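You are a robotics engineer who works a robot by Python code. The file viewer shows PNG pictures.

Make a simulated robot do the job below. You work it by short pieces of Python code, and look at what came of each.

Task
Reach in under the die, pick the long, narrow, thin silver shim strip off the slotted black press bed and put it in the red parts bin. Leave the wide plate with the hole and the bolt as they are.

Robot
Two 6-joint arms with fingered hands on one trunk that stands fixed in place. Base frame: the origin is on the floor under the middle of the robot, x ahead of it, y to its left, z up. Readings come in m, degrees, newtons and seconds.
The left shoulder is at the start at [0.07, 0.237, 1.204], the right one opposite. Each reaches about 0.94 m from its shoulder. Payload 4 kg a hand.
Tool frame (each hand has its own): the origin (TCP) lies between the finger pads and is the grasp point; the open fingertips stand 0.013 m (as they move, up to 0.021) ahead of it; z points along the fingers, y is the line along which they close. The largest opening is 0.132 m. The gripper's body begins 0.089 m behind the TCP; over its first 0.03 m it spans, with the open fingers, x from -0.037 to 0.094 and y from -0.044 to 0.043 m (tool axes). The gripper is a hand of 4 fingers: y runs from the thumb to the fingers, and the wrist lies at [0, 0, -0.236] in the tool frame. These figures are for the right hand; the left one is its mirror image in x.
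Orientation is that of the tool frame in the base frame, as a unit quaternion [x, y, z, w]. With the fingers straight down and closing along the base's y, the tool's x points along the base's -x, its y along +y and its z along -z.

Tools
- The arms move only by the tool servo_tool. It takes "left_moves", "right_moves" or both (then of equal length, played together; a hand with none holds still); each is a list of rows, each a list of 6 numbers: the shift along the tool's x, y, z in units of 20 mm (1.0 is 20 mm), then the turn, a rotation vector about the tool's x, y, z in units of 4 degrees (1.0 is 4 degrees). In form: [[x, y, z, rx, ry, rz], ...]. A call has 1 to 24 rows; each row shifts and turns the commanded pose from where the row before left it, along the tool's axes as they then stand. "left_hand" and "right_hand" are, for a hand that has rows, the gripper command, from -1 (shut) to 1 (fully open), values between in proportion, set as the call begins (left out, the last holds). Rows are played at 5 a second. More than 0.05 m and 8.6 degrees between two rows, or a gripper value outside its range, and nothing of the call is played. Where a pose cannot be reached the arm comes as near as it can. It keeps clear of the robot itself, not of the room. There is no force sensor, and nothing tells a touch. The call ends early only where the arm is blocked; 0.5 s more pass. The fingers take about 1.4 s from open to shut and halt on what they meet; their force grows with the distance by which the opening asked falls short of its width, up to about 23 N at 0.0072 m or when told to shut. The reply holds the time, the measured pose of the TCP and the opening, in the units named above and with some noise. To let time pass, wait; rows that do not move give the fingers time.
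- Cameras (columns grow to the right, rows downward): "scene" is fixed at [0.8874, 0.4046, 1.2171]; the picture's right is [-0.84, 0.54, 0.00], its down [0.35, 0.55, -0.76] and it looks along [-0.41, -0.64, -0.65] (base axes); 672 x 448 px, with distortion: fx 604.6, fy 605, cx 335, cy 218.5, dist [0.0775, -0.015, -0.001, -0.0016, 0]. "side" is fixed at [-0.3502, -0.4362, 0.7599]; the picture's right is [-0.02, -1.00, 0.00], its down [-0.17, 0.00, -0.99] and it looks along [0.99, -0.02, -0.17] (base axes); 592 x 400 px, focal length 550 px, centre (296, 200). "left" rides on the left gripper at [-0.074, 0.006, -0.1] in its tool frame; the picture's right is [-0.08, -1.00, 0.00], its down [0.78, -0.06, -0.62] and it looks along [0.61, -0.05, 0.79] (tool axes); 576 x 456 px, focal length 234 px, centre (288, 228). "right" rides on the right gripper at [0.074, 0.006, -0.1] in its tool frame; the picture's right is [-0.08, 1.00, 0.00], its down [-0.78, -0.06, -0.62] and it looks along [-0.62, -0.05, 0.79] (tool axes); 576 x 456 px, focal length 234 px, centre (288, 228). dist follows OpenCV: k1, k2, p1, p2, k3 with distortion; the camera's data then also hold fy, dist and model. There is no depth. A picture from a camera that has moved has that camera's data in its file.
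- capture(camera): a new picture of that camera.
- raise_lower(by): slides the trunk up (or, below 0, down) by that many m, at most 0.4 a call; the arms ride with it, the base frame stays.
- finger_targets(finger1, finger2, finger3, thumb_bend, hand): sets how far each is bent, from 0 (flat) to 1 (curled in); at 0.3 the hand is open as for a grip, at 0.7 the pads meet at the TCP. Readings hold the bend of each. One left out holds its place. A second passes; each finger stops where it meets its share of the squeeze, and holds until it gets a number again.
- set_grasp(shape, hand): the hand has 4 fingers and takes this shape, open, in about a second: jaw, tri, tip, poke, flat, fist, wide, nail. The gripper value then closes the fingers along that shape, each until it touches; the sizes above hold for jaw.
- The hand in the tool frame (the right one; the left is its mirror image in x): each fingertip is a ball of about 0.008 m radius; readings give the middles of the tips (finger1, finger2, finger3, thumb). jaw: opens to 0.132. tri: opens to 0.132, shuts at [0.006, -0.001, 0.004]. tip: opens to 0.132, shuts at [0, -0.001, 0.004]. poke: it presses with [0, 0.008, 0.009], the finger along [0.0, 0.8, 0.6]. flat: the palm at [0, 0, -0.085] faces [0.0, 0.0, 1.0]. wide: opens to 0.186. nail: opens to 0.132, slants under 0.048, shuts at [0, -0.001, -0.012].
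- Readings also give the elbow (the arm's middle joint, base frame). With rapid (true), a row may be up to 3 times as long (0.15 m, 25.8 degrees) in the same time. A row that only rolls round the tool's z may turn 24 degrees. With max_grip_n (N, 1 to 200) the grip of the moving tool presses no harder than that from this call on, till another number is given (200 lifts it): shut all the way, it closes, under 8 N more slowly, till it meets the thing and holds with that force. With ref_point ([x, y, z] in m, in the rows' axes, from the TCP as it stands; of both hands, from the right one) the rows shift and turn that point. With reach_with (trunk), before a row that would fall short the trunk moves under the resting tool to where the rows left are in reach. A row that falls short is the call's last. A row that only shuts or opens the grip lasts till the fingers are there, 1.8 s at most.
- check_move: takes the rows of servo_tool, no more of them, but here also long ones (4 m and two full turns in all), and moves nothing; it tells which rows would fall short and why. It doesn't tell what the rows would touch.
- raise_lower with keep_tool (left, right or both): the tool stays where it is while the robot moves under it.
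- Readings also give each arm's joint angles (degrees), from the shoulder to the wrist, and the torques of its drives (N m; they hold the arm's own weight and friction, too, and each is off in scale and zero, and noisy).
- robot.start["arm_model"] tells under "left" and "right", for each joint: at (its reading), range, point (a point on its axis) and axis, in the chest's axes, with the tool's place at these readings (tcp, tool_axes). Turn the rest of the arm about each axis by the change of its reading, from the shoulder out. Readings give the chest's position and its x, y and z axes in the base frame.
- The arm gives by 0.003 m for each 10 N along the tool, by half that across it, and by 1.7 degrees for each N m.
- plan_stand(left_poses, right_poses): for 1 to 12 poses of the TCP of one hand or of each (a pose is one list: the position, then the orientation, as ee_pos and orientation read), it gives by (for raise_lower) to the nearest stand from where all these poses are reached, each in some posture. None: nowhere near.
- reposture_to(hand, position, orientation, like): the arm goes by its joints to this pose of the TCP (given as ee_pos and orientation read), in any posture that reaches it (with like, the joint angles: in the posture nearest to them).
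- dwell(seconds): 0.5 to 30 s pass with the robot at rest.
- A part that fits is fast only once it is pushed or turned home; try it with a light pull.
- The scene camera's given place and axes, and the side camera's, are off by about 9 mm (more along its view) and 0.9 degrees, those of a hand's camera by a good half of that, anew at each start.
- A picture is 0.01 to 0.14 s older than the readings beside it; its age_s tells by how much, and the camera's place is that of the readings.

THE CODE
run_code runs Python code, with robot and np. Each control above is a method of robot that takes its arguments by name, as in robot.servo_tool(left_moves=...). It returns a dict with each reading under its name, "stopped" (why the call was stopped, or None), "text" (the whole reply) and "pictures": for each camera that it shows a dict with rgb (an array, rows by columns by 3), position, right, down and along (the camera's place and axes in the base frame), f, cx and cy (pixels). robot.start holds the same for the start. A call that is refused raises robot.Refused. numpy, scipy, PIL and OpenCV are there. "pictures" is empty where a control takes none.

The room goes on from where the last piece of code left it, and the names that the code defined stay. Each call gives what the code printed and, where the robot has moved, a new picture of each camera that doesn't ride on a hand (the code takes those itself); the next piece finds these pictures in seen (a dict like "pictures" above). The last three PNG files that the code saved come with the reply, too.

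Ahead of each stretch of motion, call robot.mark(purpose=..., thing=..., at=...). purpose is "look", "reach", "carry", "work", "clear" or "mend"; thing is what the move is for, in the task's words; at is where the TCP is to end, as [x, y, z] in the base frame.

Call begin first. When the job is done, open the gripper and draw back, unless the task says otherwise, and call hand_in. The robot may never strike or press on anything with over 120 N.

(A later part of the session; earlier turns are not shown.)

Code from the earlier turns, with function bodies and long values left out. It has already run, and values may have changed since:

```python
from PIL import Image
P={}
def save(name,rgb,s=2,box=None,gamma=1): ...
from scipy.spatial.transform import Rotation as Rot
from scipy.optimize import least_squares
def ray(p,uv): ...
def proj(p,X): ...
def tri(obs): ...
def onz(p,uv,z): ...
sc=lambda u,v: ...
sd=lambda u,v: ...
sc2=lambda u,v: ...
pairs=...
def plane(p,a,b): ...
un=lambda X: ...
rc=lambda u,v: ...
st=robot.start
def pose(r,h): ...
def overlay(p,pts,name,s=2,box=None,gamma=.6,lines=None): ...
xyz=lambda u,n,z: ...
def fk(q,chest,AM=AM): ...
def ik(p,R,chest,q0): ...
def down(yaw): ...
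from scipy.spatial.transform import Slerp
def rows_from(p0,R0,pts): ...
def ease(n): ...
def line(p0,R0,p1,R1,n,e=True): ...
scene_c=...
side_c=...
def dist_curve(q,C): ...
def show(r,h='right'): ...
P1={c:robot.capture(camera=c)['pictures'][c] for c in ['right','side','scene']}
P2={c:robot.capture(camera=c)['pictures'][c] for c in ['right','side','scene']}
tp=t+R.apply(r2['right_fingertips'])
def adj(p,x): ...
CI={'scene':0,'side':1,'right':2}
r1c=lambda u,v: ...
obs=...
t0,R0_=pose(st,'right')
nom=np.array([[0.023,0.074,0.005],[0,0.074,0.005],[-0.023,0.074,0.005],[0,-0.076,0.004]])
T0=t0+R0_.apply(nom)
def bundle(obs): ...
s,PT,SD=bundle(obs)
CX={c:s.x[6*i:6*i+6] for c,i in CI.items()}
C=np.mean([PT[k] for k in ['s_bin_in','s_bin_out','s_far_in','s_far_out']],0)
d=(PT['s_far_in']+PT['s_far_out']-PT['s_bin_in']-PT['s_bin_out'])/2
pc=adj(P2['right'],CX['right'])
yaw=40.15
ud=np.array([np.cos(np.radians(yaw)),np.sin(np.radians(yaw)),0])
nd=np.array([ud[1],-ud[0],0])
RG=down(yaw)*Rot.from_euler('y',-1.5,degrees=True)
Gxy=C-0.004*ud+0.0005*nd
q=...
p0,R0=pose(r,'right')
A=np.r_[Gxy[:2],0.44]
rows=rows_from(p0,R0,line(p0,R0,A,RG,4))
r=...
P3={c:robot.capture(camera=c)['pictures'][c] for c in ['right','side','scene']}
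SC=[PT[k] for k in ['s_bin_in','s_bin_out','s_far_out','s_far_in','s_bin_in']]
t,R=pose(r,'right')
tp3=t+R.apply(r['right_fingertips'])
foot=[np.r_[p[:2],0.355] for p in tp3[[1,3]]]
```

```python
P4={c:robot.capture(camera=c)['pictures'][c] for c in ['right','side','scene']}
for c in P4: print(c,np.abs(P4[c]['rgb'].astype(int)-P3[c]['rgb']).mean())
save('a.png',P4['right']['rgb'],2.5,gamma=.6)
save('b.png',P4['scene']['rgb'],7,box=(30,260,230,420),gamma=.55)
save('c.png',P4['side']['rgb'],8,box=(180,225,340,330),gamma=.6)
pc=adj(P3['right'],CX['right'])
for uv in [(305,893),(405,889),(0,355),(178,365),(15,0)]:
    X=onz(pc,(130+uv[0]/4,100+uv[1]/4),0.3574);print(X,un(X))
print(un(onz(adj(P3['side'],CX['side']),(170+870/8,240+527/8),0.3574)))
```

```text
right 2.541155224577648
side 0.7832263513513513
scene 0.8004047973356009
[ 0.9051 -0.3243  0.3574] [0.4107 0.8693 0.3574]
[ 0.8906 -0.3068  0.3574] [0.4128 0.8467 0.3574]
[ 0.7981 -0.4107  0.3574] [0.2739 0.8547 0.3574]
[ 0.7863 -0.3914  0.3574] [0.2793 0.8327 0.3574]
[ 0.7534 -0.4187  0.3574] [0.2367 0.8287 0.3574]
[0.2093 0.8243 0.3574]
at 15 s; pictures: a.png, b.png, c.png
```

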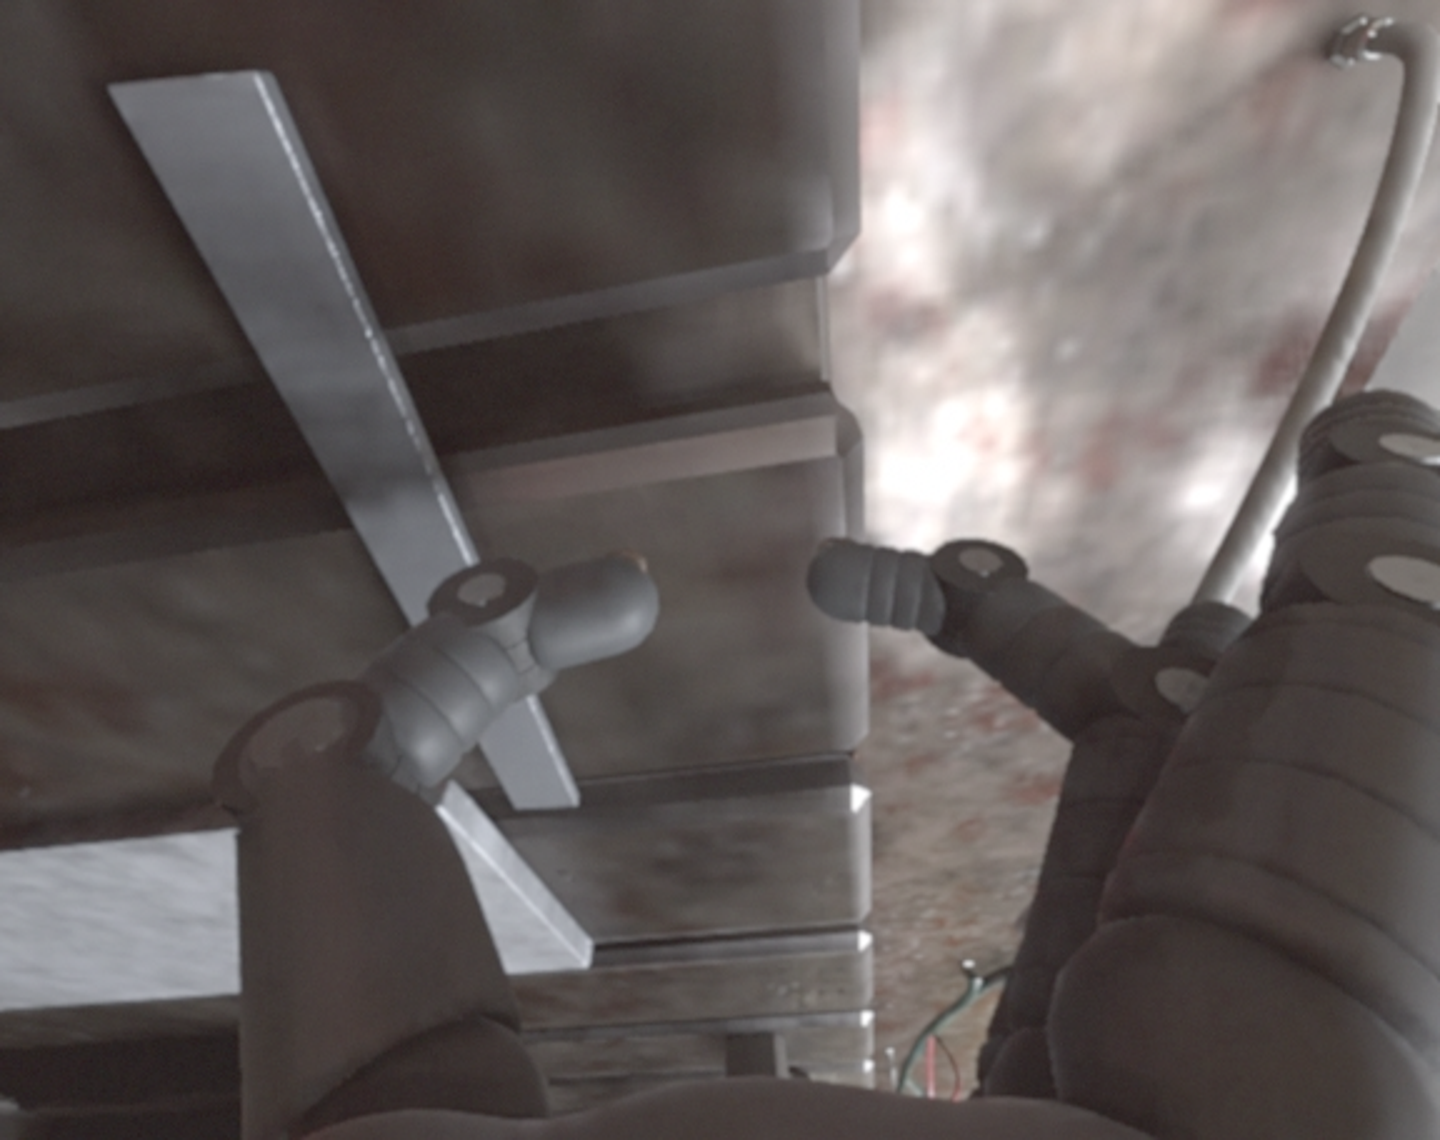

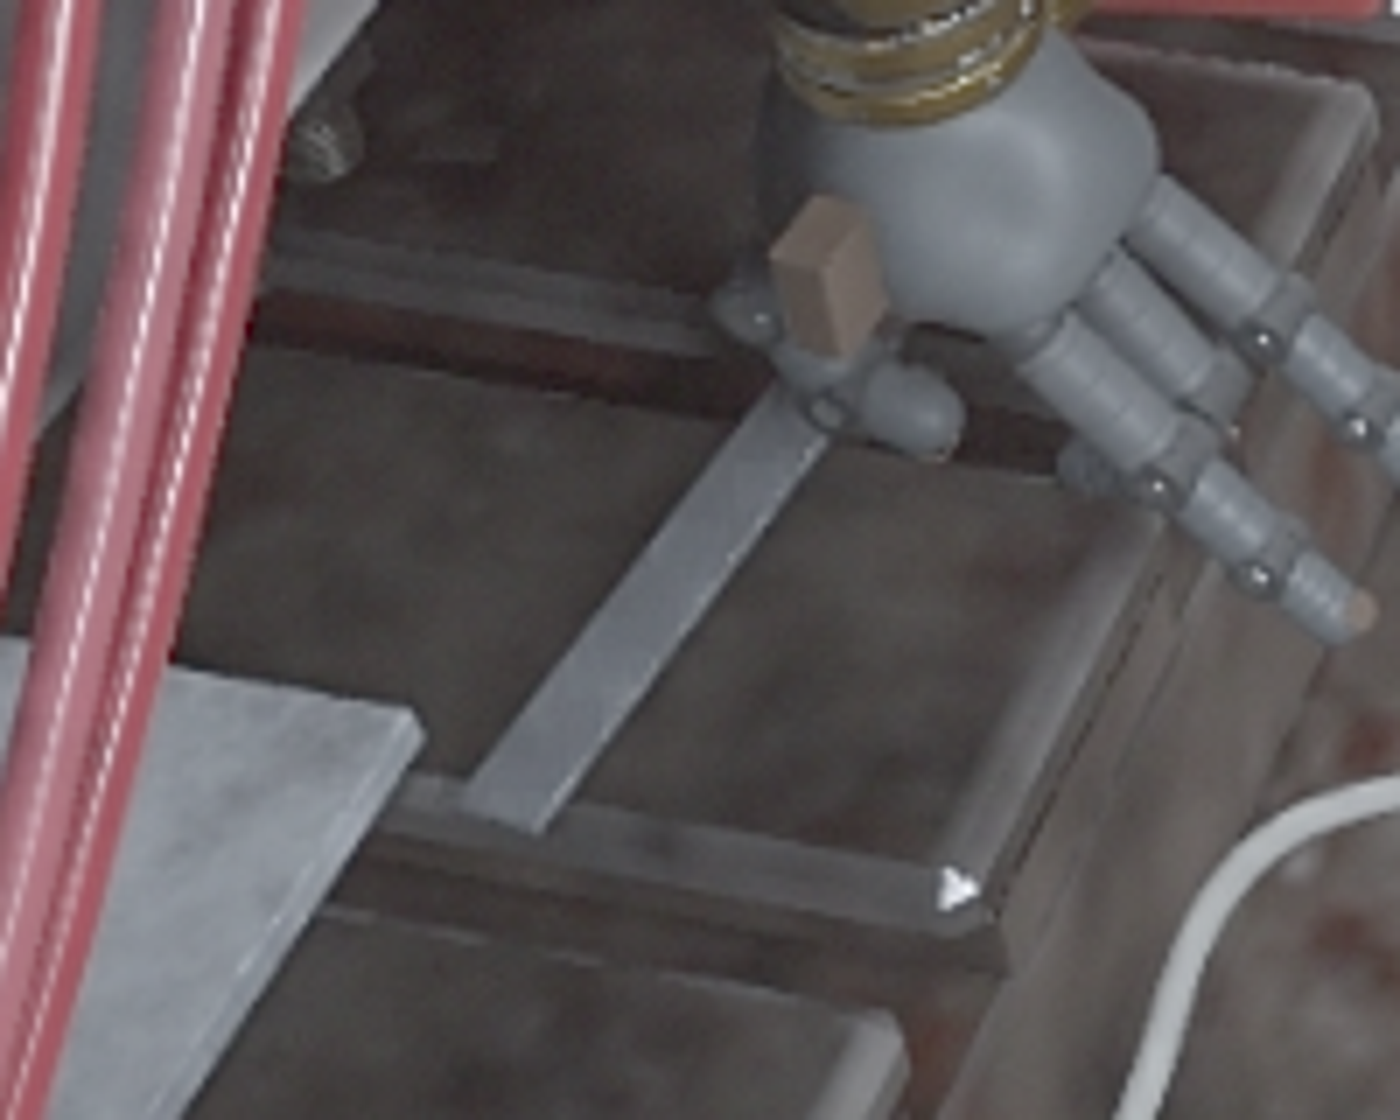

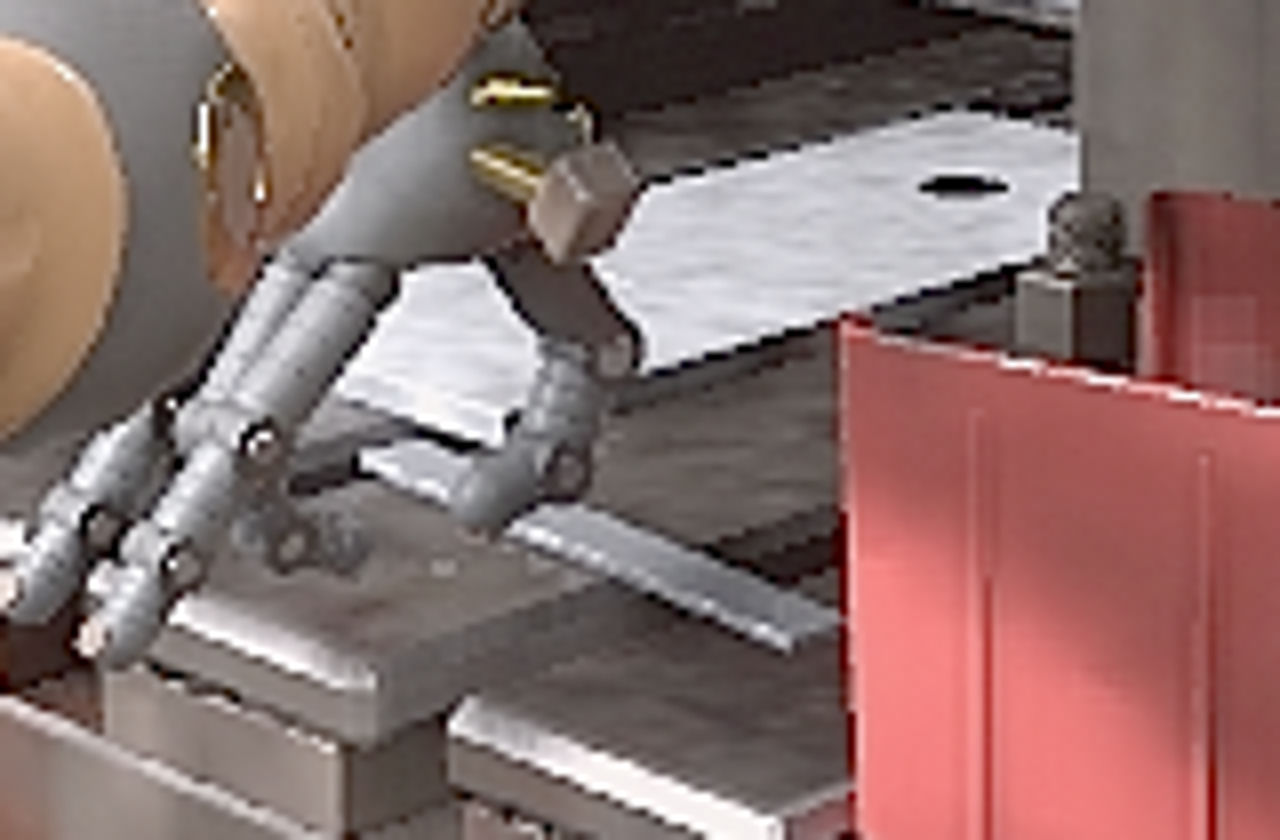

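```python
save('a.png',P4['right']['rgb'],10,box=(30,15,150,85),gamma=.6)
save('b.png',P4['right']['rgb'],10,box=(170,270,260,345),gamma=.6)
pc=adj(P4['right'],CX['right'])
NS=np.array([onz(pc,np.array(uv)/2.5,0.3574) for uv in [(107,86),(257,72),(575,805),(515,809)]])
for X in NS: print(X,un(X))
C2=NS.mean(0);d=(NS[2]+NS[3]-NS[0]-NS[1])/2;yaw2=np.degrees(np.arctan2(d[1],d[0]))
print(C2,un(C2),np.linalg.norm(d),yaw2,np.linalg.norm(NS[0]-NS[1]),np.linalg.norm(NS[2]-NS[3]))
for h in [.002,.003,.004]: print(h,proj(pc,NS[1]-[0,0,h])*2.5)
print('plate corner now',proj(adj(P4['scene'],CX['scene']),PT['plate_corner']),(30+412/7,260+710/7))
print('bin corner now',proj(adj(P4['side'],CX['side']),PT['bin_top_front_out']),(180+838/8,225+315/8))
q=r['right_joint angles'];ch=np.array([0.001,0,0.633])
print('upright',ik(np.r_[C2[:2],0.351],down(yaw2),ch,q))
# cable from close views
c2=np.array([(1125,110),(1128,150),(1105,225),(1060,325),(1010,420),(970,500),(950,545),(918,640),(912,700),(912,760),(902,810)])/2.5
p2=adj(P2['right'],CX['right']);ps=adj(P['scene'],CX['scene'])
CAB=[]
for uv in c2[2:9]:
    o,d_=ray(p2,uv);ts=np.arange(0.1,0.5,0.001);Xs=o+ts[:,None]*d_
    e1=np.array([dist_curve(q_,scene_c) for q_ in proj(ps,Xs)]);e2=np.array([dist_curve(q_,side_c) for q_ in proj(adj(P['side'],CX['side']),Xs)])
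    i=np.argmin(e1**2+e2**2);CAB.append(Xs[i]);print(un(Xs[i]),e1[i].round(1),e2[i].round(1))
CAB=np.array(CAB)
```

```text
[ 0.75   -0.4495  0.3574] [0.2125 0.8481 0.3574]
[ 0.7362 -0.4325  0.3574] [0.2147 0.8264 0.3574]
[ 0.8908 -0.3079  0.3574] [0.4122 0.8476 0.3574]
[ 0.9058 -0.3242  0.3574] [0.4112 0.8697 0.3574]
[ 0.8207 -0.3785  0.3574] [0.3127 0.848  0.3574] 0.1992761551126162 38.82972606343703 0.021804569731915656 0.022100835314069332
0.002 [[265.668   72.1369]]
0.003 [[269.856   72.2367]]
0.004 [[273.9674  72.3347]]
plate corner now [[ 89.3394 361.5133]] (88.85714285714286, 361.42857142857144)
bin corner now [[285.4136 264.9902]] (284.75, 264.375)
upright (array([  81.004 ,   10.7221,    0.    ,   10.2352,    1.645 ,  -82.6804,
       -139.3859]), np.float64(0.0403045191667099))
[0.28   0.5797 0.274 ] 0.4 1.0
[0.3059 0.6049 0.3034] 0.0 0.0
[0.3308 0.629  0.3267] 0.5 0.4
[0.3519 0.6484 0.346 ] 0.1 0.4
[0.3648 0.6579 0.3558] 0.2 0.4
[0.3983 0.6728 0.3718] 0.2 0.4
[0.4305 0.6751 0.3759] 0.1 0.0
at 15 s; pictures: a.png, b.png
```

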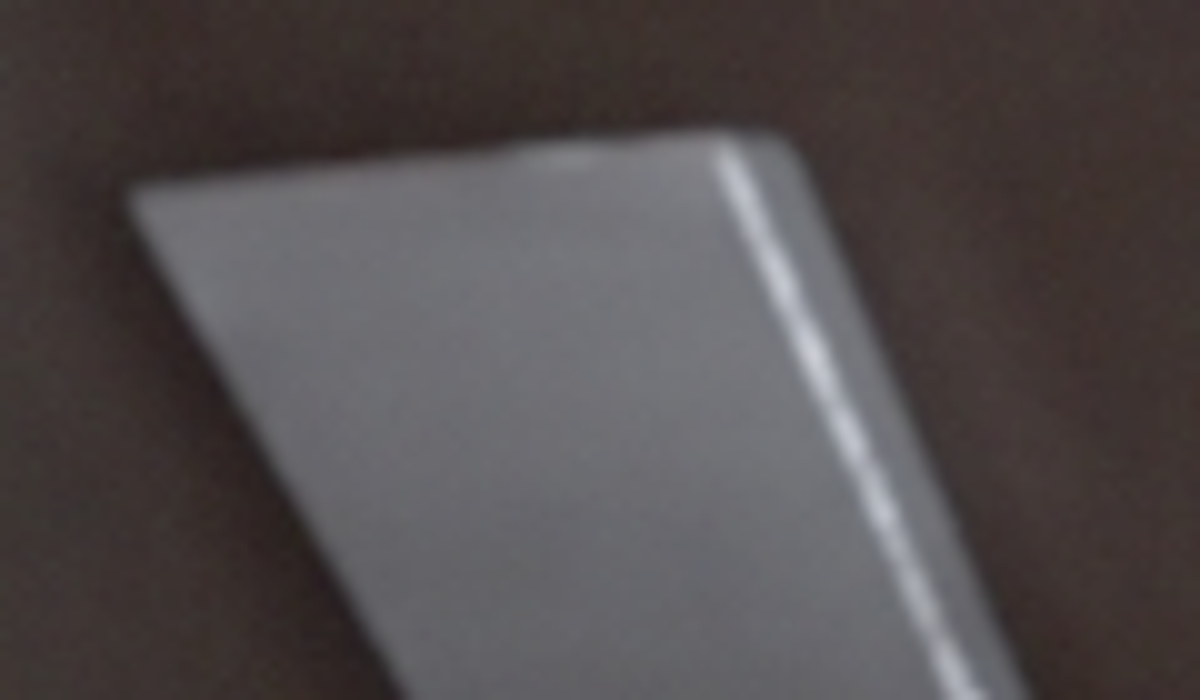

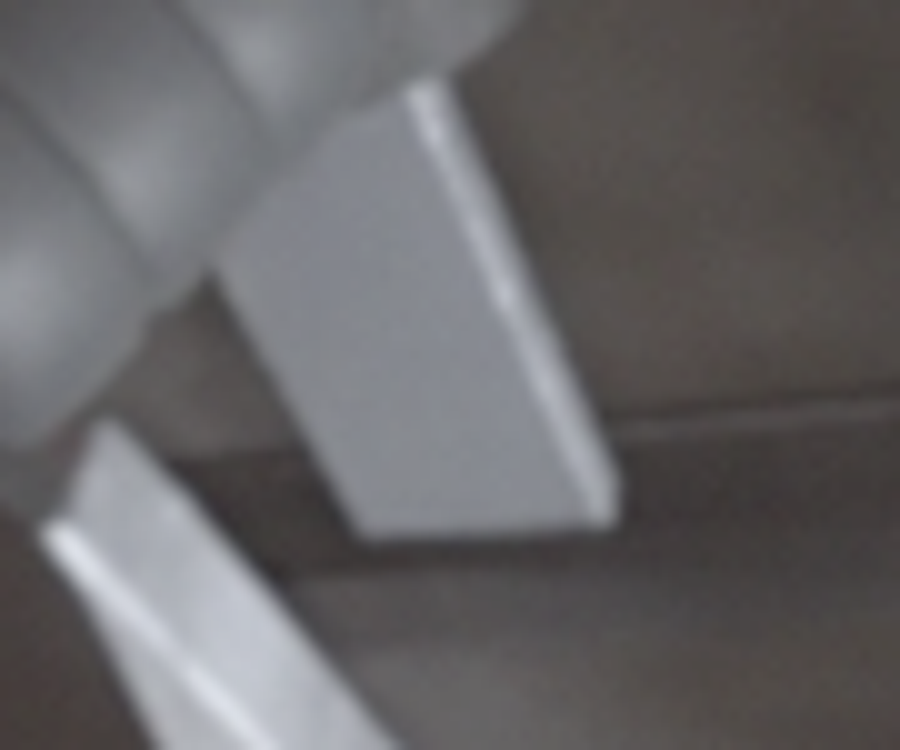

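```python
ZB=0.3534
TH=np.array([0,-0.076,0.004])
RD=down(52)*Rot.from_euler('x',5,degrees=True)
b0=xyz(0.3145,0.871,ZB+0.0095);b1=xyz(0.306,0.797,ZB+0.0095)
D0=b0-RD.apply(TH);D1=b1-RD.apply(TH)
p0,R0=pose(r,'right')
sl=Slerp([0,1],Rot.concatenate([R0,RD]))
zh=0.39
ptsA=[(np.r_[p0[:2],0.381],R0)]
for s_,z in [(0.1,zh-.001),(0.35,zh),(0.65,zh),(0.9,zh),(1,zh-.003),(1,zh-.012),(1,D0[2]+.008),(1,D0[2]+.003),(1,D0[2])]:
    ptsA.append((np.r_[(p0+(D0-p0)*s_)[:2],z],sl(s_)))
ptsB=line(D0,RD,D1,RD,9)
q=r['right_joint angles']
cabd=np.concatenate([np.linspace(CAB[i],CAB[i+1],10) for i in range(len(CAB)-1)])
F=np.array([[0.023,0.102,-0.012],[0,0.074,0.0045],[-0.023,0.102,-0.012]])
for p,R in ptsA+ptsB:
    q,e=ik(p,R,ch,q);f=p+R.apply(F)
    print(un(p),q.round(0),round(e,4),'f2',un(f[1]),'cable',np.linalg.norm(f[:,None]-cabd[None],axis=2).min().round(3))
print(robot.check_move(right_moves=rows_from(p0,R0,ptsA+ptsB))['text'].split('\n')[:3])
```

```text
[0.3033 0.7728 0.381 ] [  74.    9.    0.   30.    4. -103. -137.] 0.0 f2 [0.3097 0.6991 0.3765] cable 0.051
[0.3035 0.7751 0.389 ] [  75.    8.    0.   29.    3. -103. -139.] 0.0 f2 [0.3083 0.7013 0.3839] cable 0.058
[0.304  0.7807 0.39  ] [  76.    8.    0.   27.    2. -101. -142.] 0.0 f2 [0.305  0.7069 0.3832] cable 0.061
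[0.3045 0.7876 0.39  ] [  77.    8.    0.   25.    1.  -99. -146.] 0.0 f2 [0.301  0.714  0.3813] cable 0.064
[0.305  0.7932 0.39  ] [  78.    8.    0.   24.   -0.  -98. -149.] 0.0 f2 [0.2976 0.7202 0.3797] cable 0.068
[0.3052 0.7955 0.387 ] [  78.    8.    0.   23.   -1.  -97. -150.] 0.0 f2 [0.2963 0.7227 0.3761] cable 0.068
[0.3052 0.7955 0.378 ] [  77.    8.    0.   23.   -1.  -96. -150.] 0.0 f2 [0.2963 0.7227 0.3671] cable 0.064
[0.3052 0.7955 0.3683] [  77.    8.    0.   22.   -1.  -95. -150.] 0.0 f2 [0.2963 0.7227 0.3573] cable 0.061
[0.3052 0.7955 0.3633] [  76.    8.    0.   22.   -1.  -94. -150.] 0.0 f2 [0.2963 0.7227 0.3523] cable 0.059
[0.3052 0.7955 0.3603] [  76.    8.    0.   22.   -1.  -94. -150.] 0.0 f2 [0.2963 0.7227 0.3493] cable 0.058
[0.3046 0.7901 0.3603] [  73.    8.    0.   28.   -0.  -97. -150.] 0.0 f2 [0.2957 0.7173 0.3493] cable 0.055
[0.3037 0.7826 0.3603] [  70.    8.    0.   34.    0. -100. -149.] 0.0 f2 [0.2948 0.7098 0.3493] cable 0.051
[0.3027 0.7736 0.3603] [  68.    7.    0.   39.    0. -103. -149.] 0.0 f2 [0.2938 0.7008 0.3493] cable 0.047
[0.3016 0.7636 0.3603] [  65.    7.    0.   44.    0. -105. -148.] 0.0 f2 [0.2926 0.6909 0.3493] cable 0.044
[0.3004 0.7534 0.3603] [  63.    7.    0.   49.    0. -108. -148.] 0.0 f2 [0.2915 0.6806 0.3493] cable 0.042
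[0.2992 0.7434 0.3603] [  61.    6.    0.   53.    0. -110. -147.] 0.0 f2 [0.2903 0.6707 0.3493] cable 0.041
[0.2982 0.7344 0.3603] [  59.    6.    0.   56.    0. -111. -147.] 0.0 f2 [0.2893 0.6616 0.3493] cable 0.042
[0.2973 0.7269 0.3603] [  58.    6.    0.   59.    0. -113. -147.] 0.0 f2 [0.2884 0.6541 0.3493] cable 0.044
[0.2967 0.7215 0.3603] [  57.    5.    0.   60.    0. -113. -146.] 0.0 f2 [0.2878 0.6487 0.3493] cable 0.045
['every row is in reach', 'right fingertips at the last pose, as now bent (base frame): [[0.624, -0.255, 0.363], [0.702, -0.286, 0.369], [0.655, -0.22, 0.362], [0.738, -0.314, 0.375]]']
at 15 s; pictures: scene, side
```

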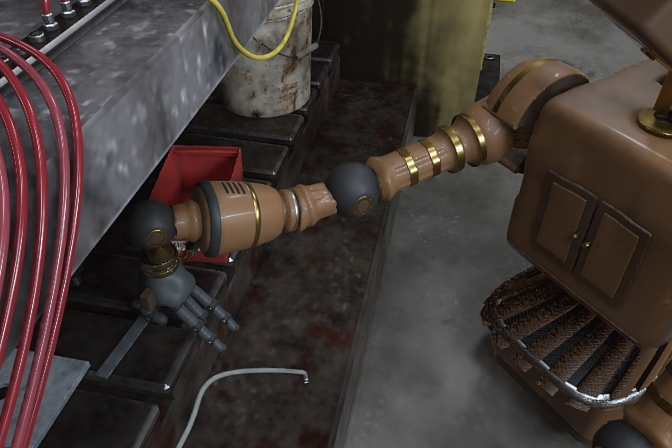

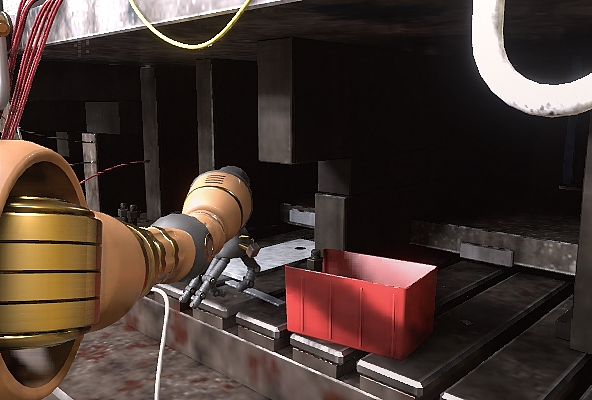

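```python
robot.mark(purpose='mend',thing='silver shim strip',at=[float(v) for v in D0])
r=robot.servo_tool(right_moves=rows_from(p0,R0,ptsA),right_hand=1);show(r)
P5={c:robot.capture(camera=c)['pictures'][c] for c in ['right','side','scene']}
t,R=pose(r,'right');tp5=t+R.apply(r['right_fingertips']);print('thumb',un(tp5[3]))
SC=list(NS)+[NS[0]]
overlay(adj(P5['right'],CX['right']),list(tp5),'a.png',3,(0,0,400,380),gamma=.6,lines=[SC])
overlay(adj(P5['side'],CX['side']),list(tp5),'b.png',8,(170,240,310,340),gamma=.6,lines=[SC])
overlay(adj(P5['scene'],CX['scene']),list(tp5),'c.png',7,(70,260,230,400),gamma=.6,lines=[SC])
```

```text
t 18.4 stopped None pos [0.7797, -0.3455, 0.36] [0.307  0.7956 0.36  ] q [-0.438, 0.898, -0.038, 0.019] w 0.1321
 tips [[0.0234, 0.1033, -0.0123], [-0.0002, 0.0742, 0.0042], [-0.023, 0.1, -0.0098], [0.0002, -0.0754, 0.0037]] bend [0.01, 0.3, 0.03, 0.3]
 joints [77.0, 8.1, 0.0, 20.2, -0.6, -93.0, -149.9] tq [20.51, 1.25, -0.82, 10.95, 0.08, 0.05, -0.09] chest [0.0001, -0.0004, 0.6327] elbow [0.0975 0.5031 0.5838]
thumb [0.316  0.8705 0.3627]
at 18 s; pictures: scene, side, a.png, b.png, c.png
```

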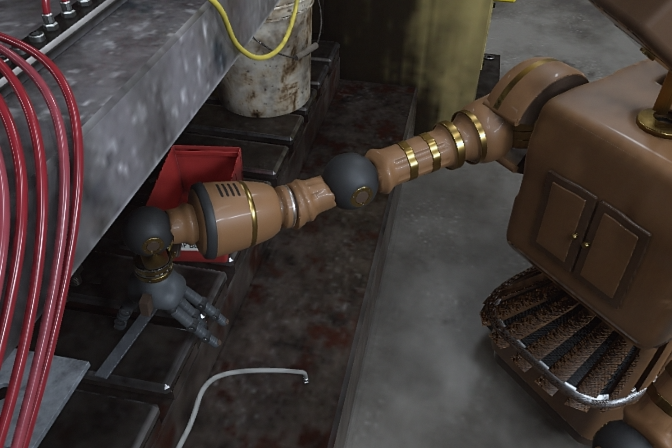

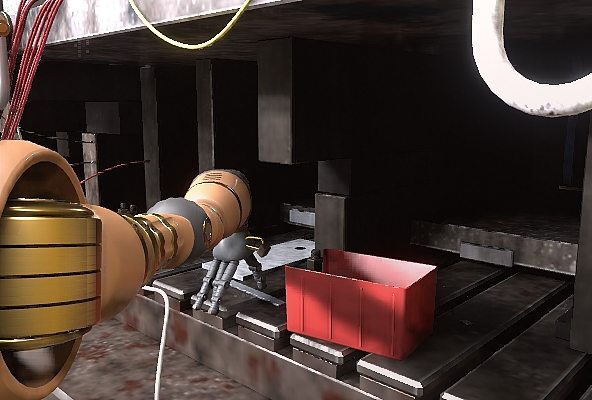

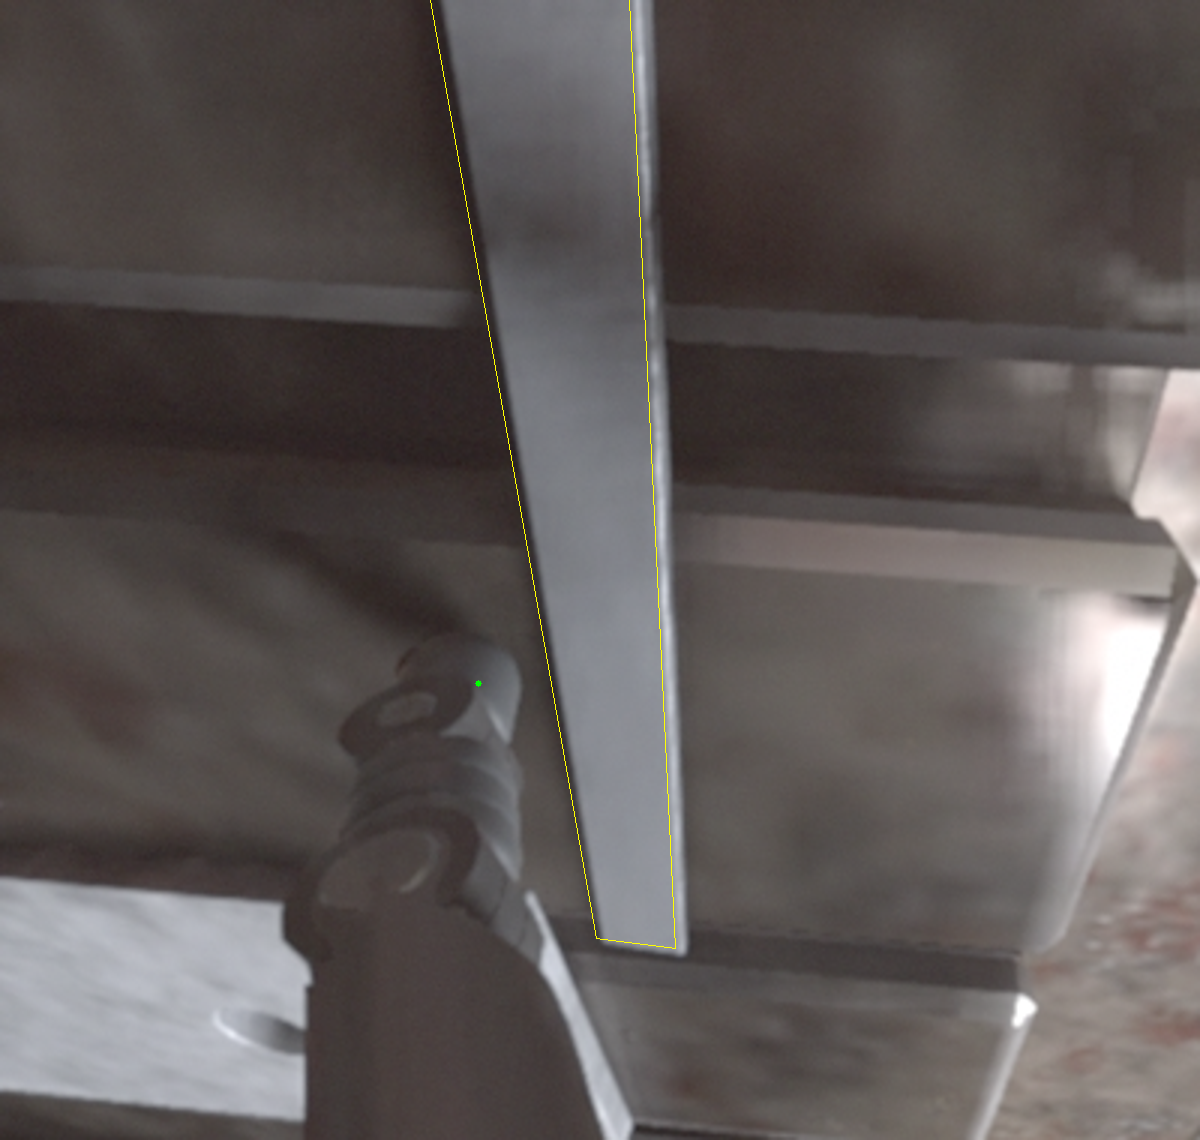

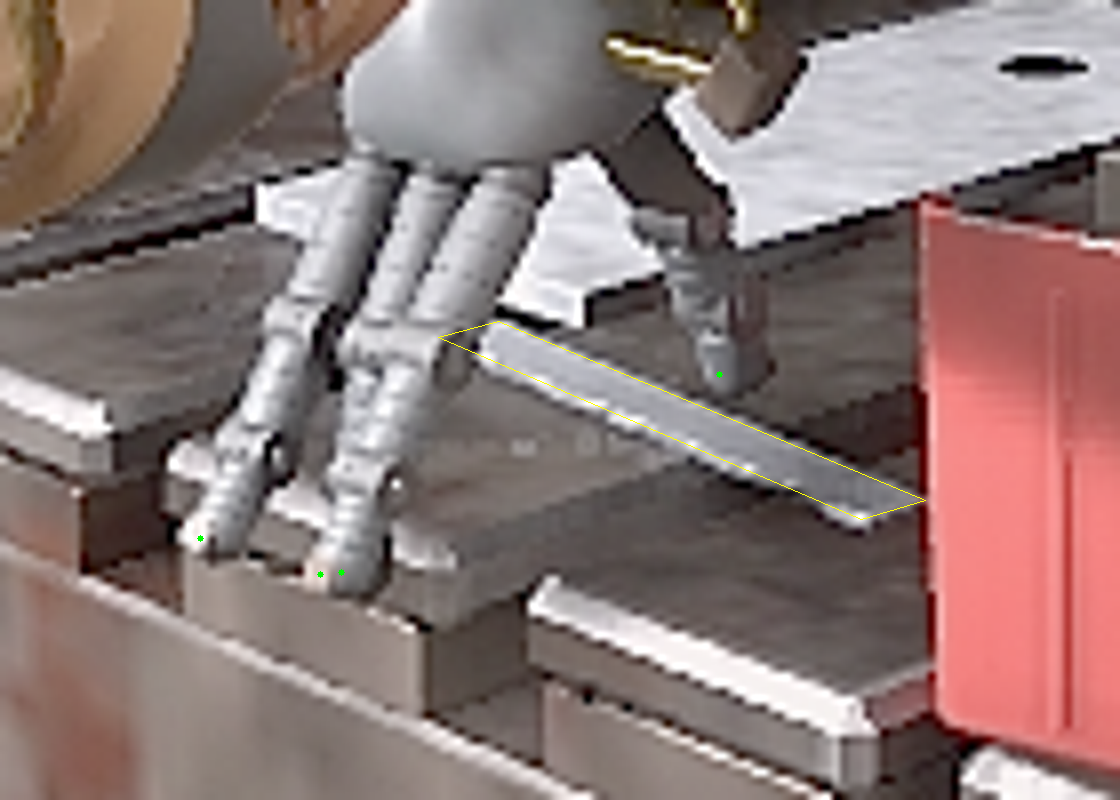

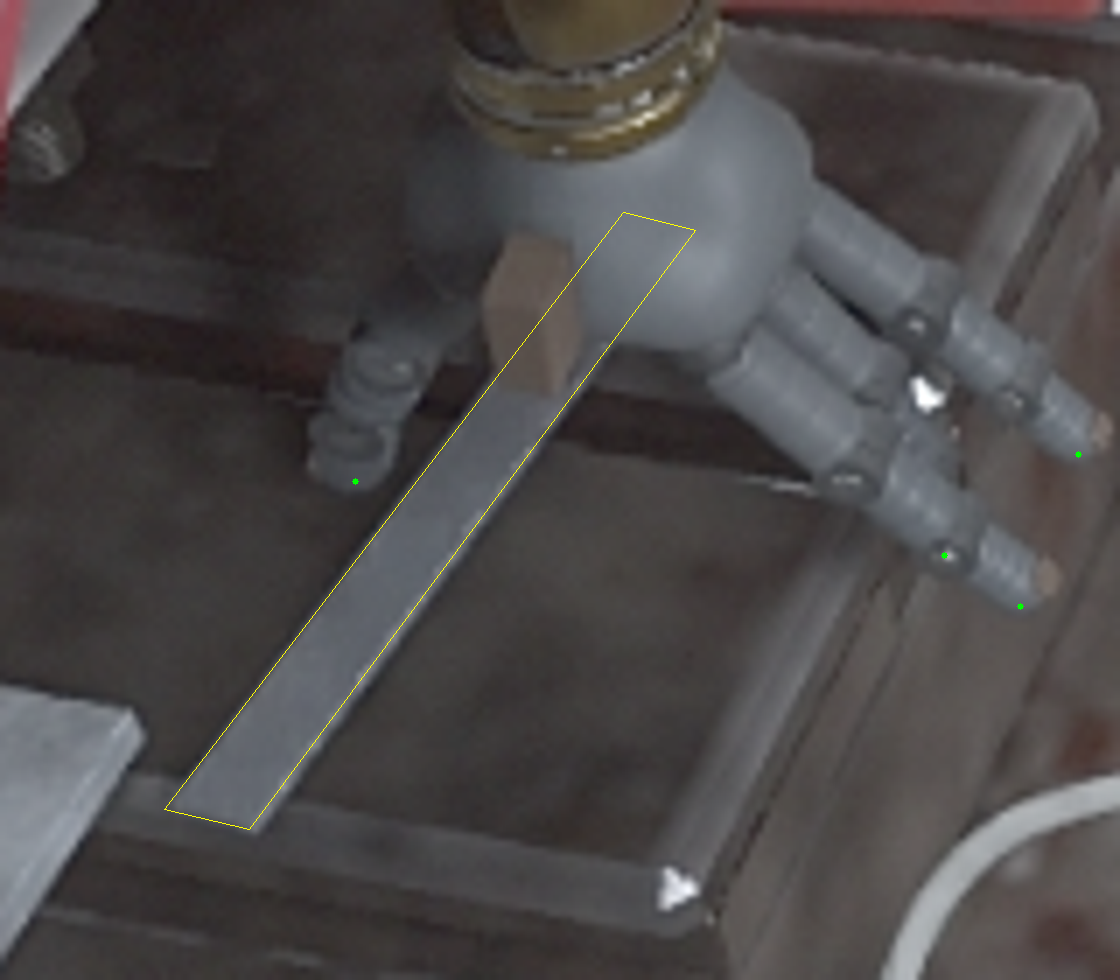

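```python
p0,R0=pose(r,'right')
D1=xyz(0.3055,0.797,ZB+0.009)-RD.apply(TH)
robot.mark(purpose='mend',thing='silver shim strip',at=[float(v) for v in D1])
r=robot.servo_tool(right_moves=rows_from(p0,R0,line(p0,R0,D1,RD,9)));show(r)
P6={c:robot.capture(camera=c)['pictures'][c] for c in ['right','side','scene']}
t,R=pose(r,'right');tp6=t+R.apply(r['right_fingertips']);print('thumb',un(tp6[3]))
save('a.png',P6['right']['rgb'],2.5,gamma=.6)
save('c.png',P6['scene']['rgb'],7,box=(90,260,270,410),gamma=.55)
```

```text
t 20.5 stopped None pos [0.7178, -0.3024, 0.3587] [0.2937 0.7214 0.3587] q [-0.438, 0.898, -0.038, 0.019] w 0.1321
 tips [[0.0234, 0.1033, -0.0123], [-0.0002, 0.0742, 0.0042], [-0.023, 0.1, -0.0098], [0.0002, -0.0754, 0.0037]] bend [0.01, 0.3, 0.02, 0.3]
 joints [56.8, 5.5, 0.0, 60.9, 0.4, -113.6, -146.4] tq [18.7, 1.72, -0.7, 9.97, 0.21, -0.05, -0.09] chest [0.0001, -0.0004, 0.6327] elbow [0.082  0.4671 0.4621]
thumb [0.3027 0.7963 0.3614]
at 21 s; pictures: scene, side, a.png, c.png
```

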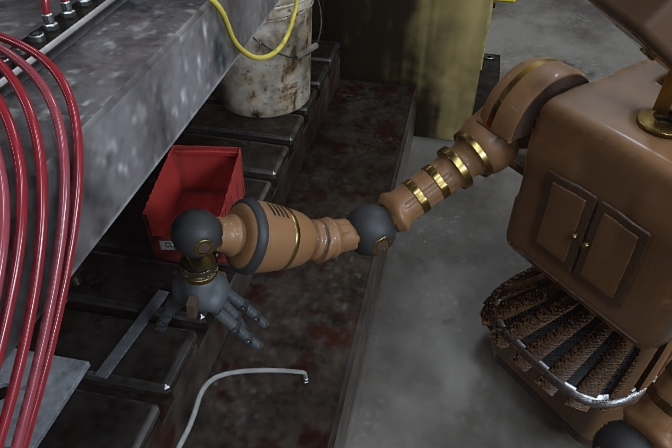

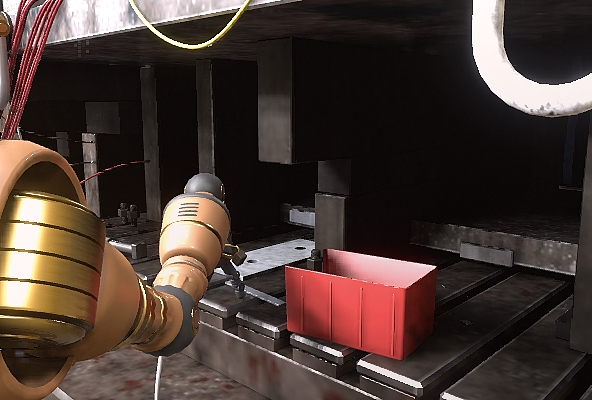

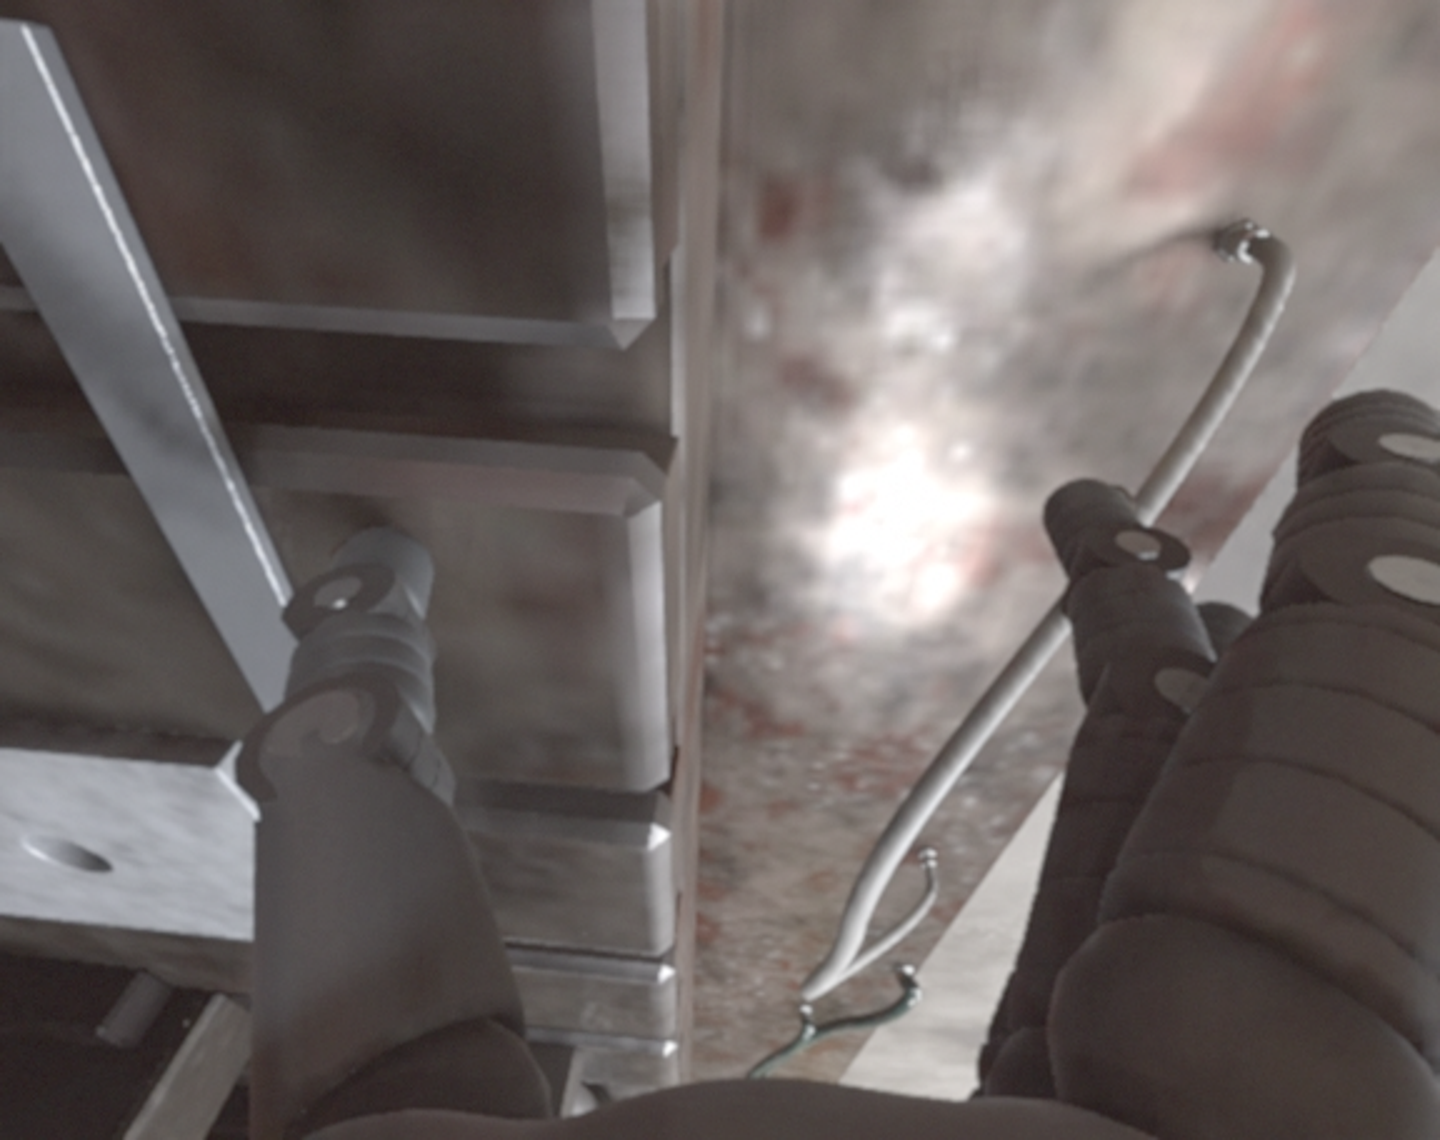

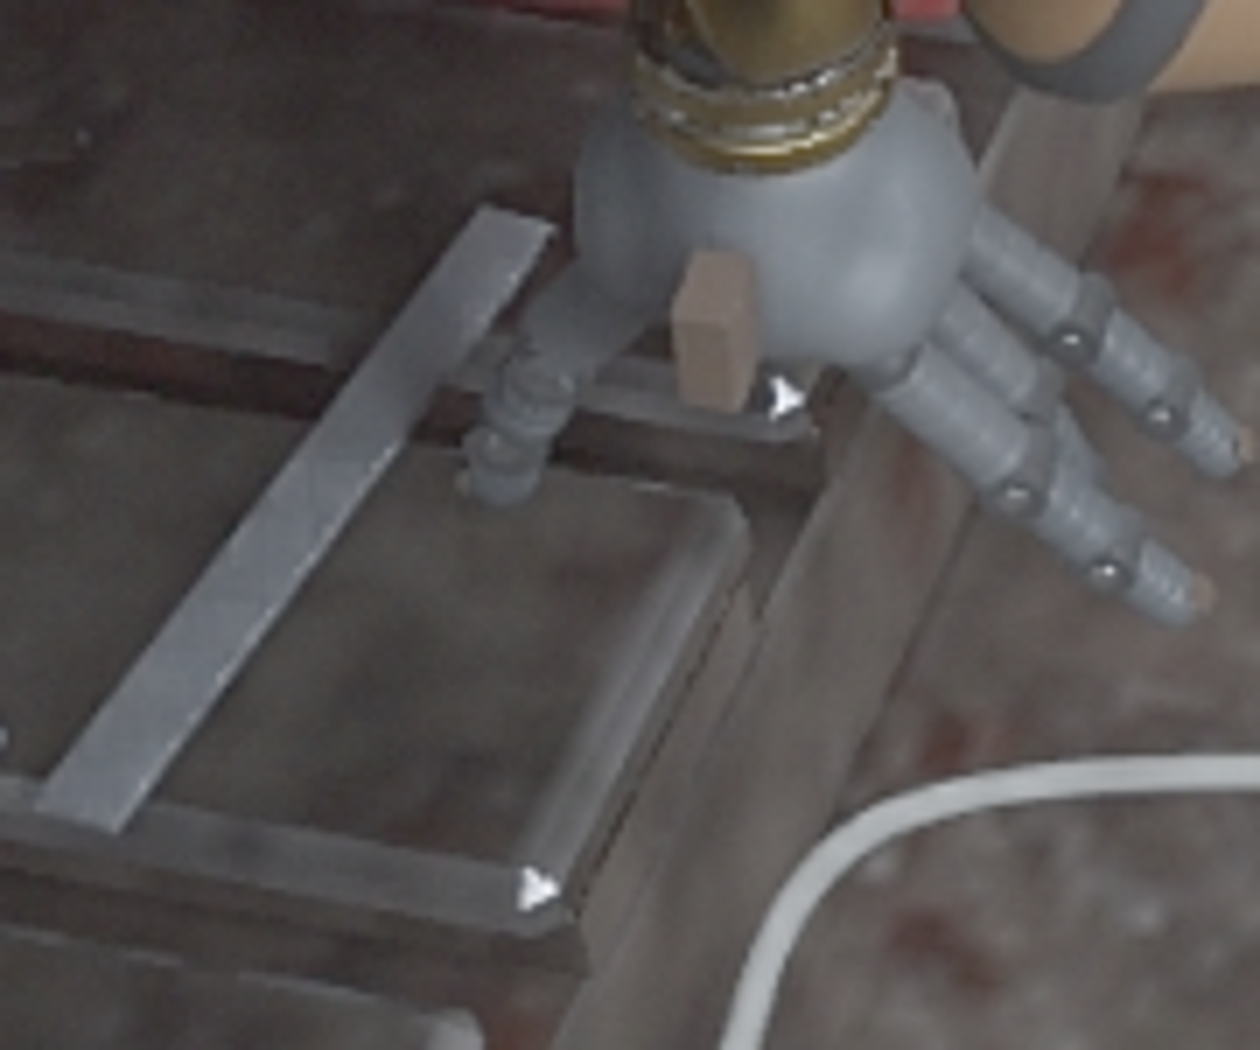

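```python
def crop(p,box,s,g=.55):
    a=p['rgb'][box[1]:box[3],box[0]:box[2]];a=(255*(a/255.)**g).astype(np.uint8)
    return np.array(Image.fromarray(a).resize((a.shape[1]*s,a.shape[0]*s),Image.BICUBIC))
bx={'P2':(240,125,300,185),'P4':(305,145,365,205),'P5':(360,155,420,215),'P6':(220,165,280,225)}
im=[crop(p['right'],bx[k],10) for k,p in [('P2',P2),('P4',P4),('P5',P5),('P6',P6)]]
Image.fromarray(np.vstack([np.hstack(im[:2]),np.hstack(im[2:])])).save('a.png')
im=[crop(P5['right'],(185,280,245,340),10),crop(P6['right'],(0,0,60,60),10),crop(P5['right'],(125,190,185,250),10),crop(P6['right'],(120,190,180,250),10)]
Image.fromarray(np.vstack([np.hstack(im[:2]),np.hstack(im[2:])])).save('b.png')
im=[crop(P5['side'],(230,265,290,315),12,.5),crop(P6['side'],(215,265,275,315),12,.5)]
im2=[crop(P5['scene'],(80,345,140,395),12,.5),crop(P6['scene'],(80,345,140,395),12,.5)]
Image.fromarray(np.vstack([np.hstack(im),np.hstack(im2)])).save('c.png')
```

```text
at 21 s; pictures: a.png, b.png, c.png
```

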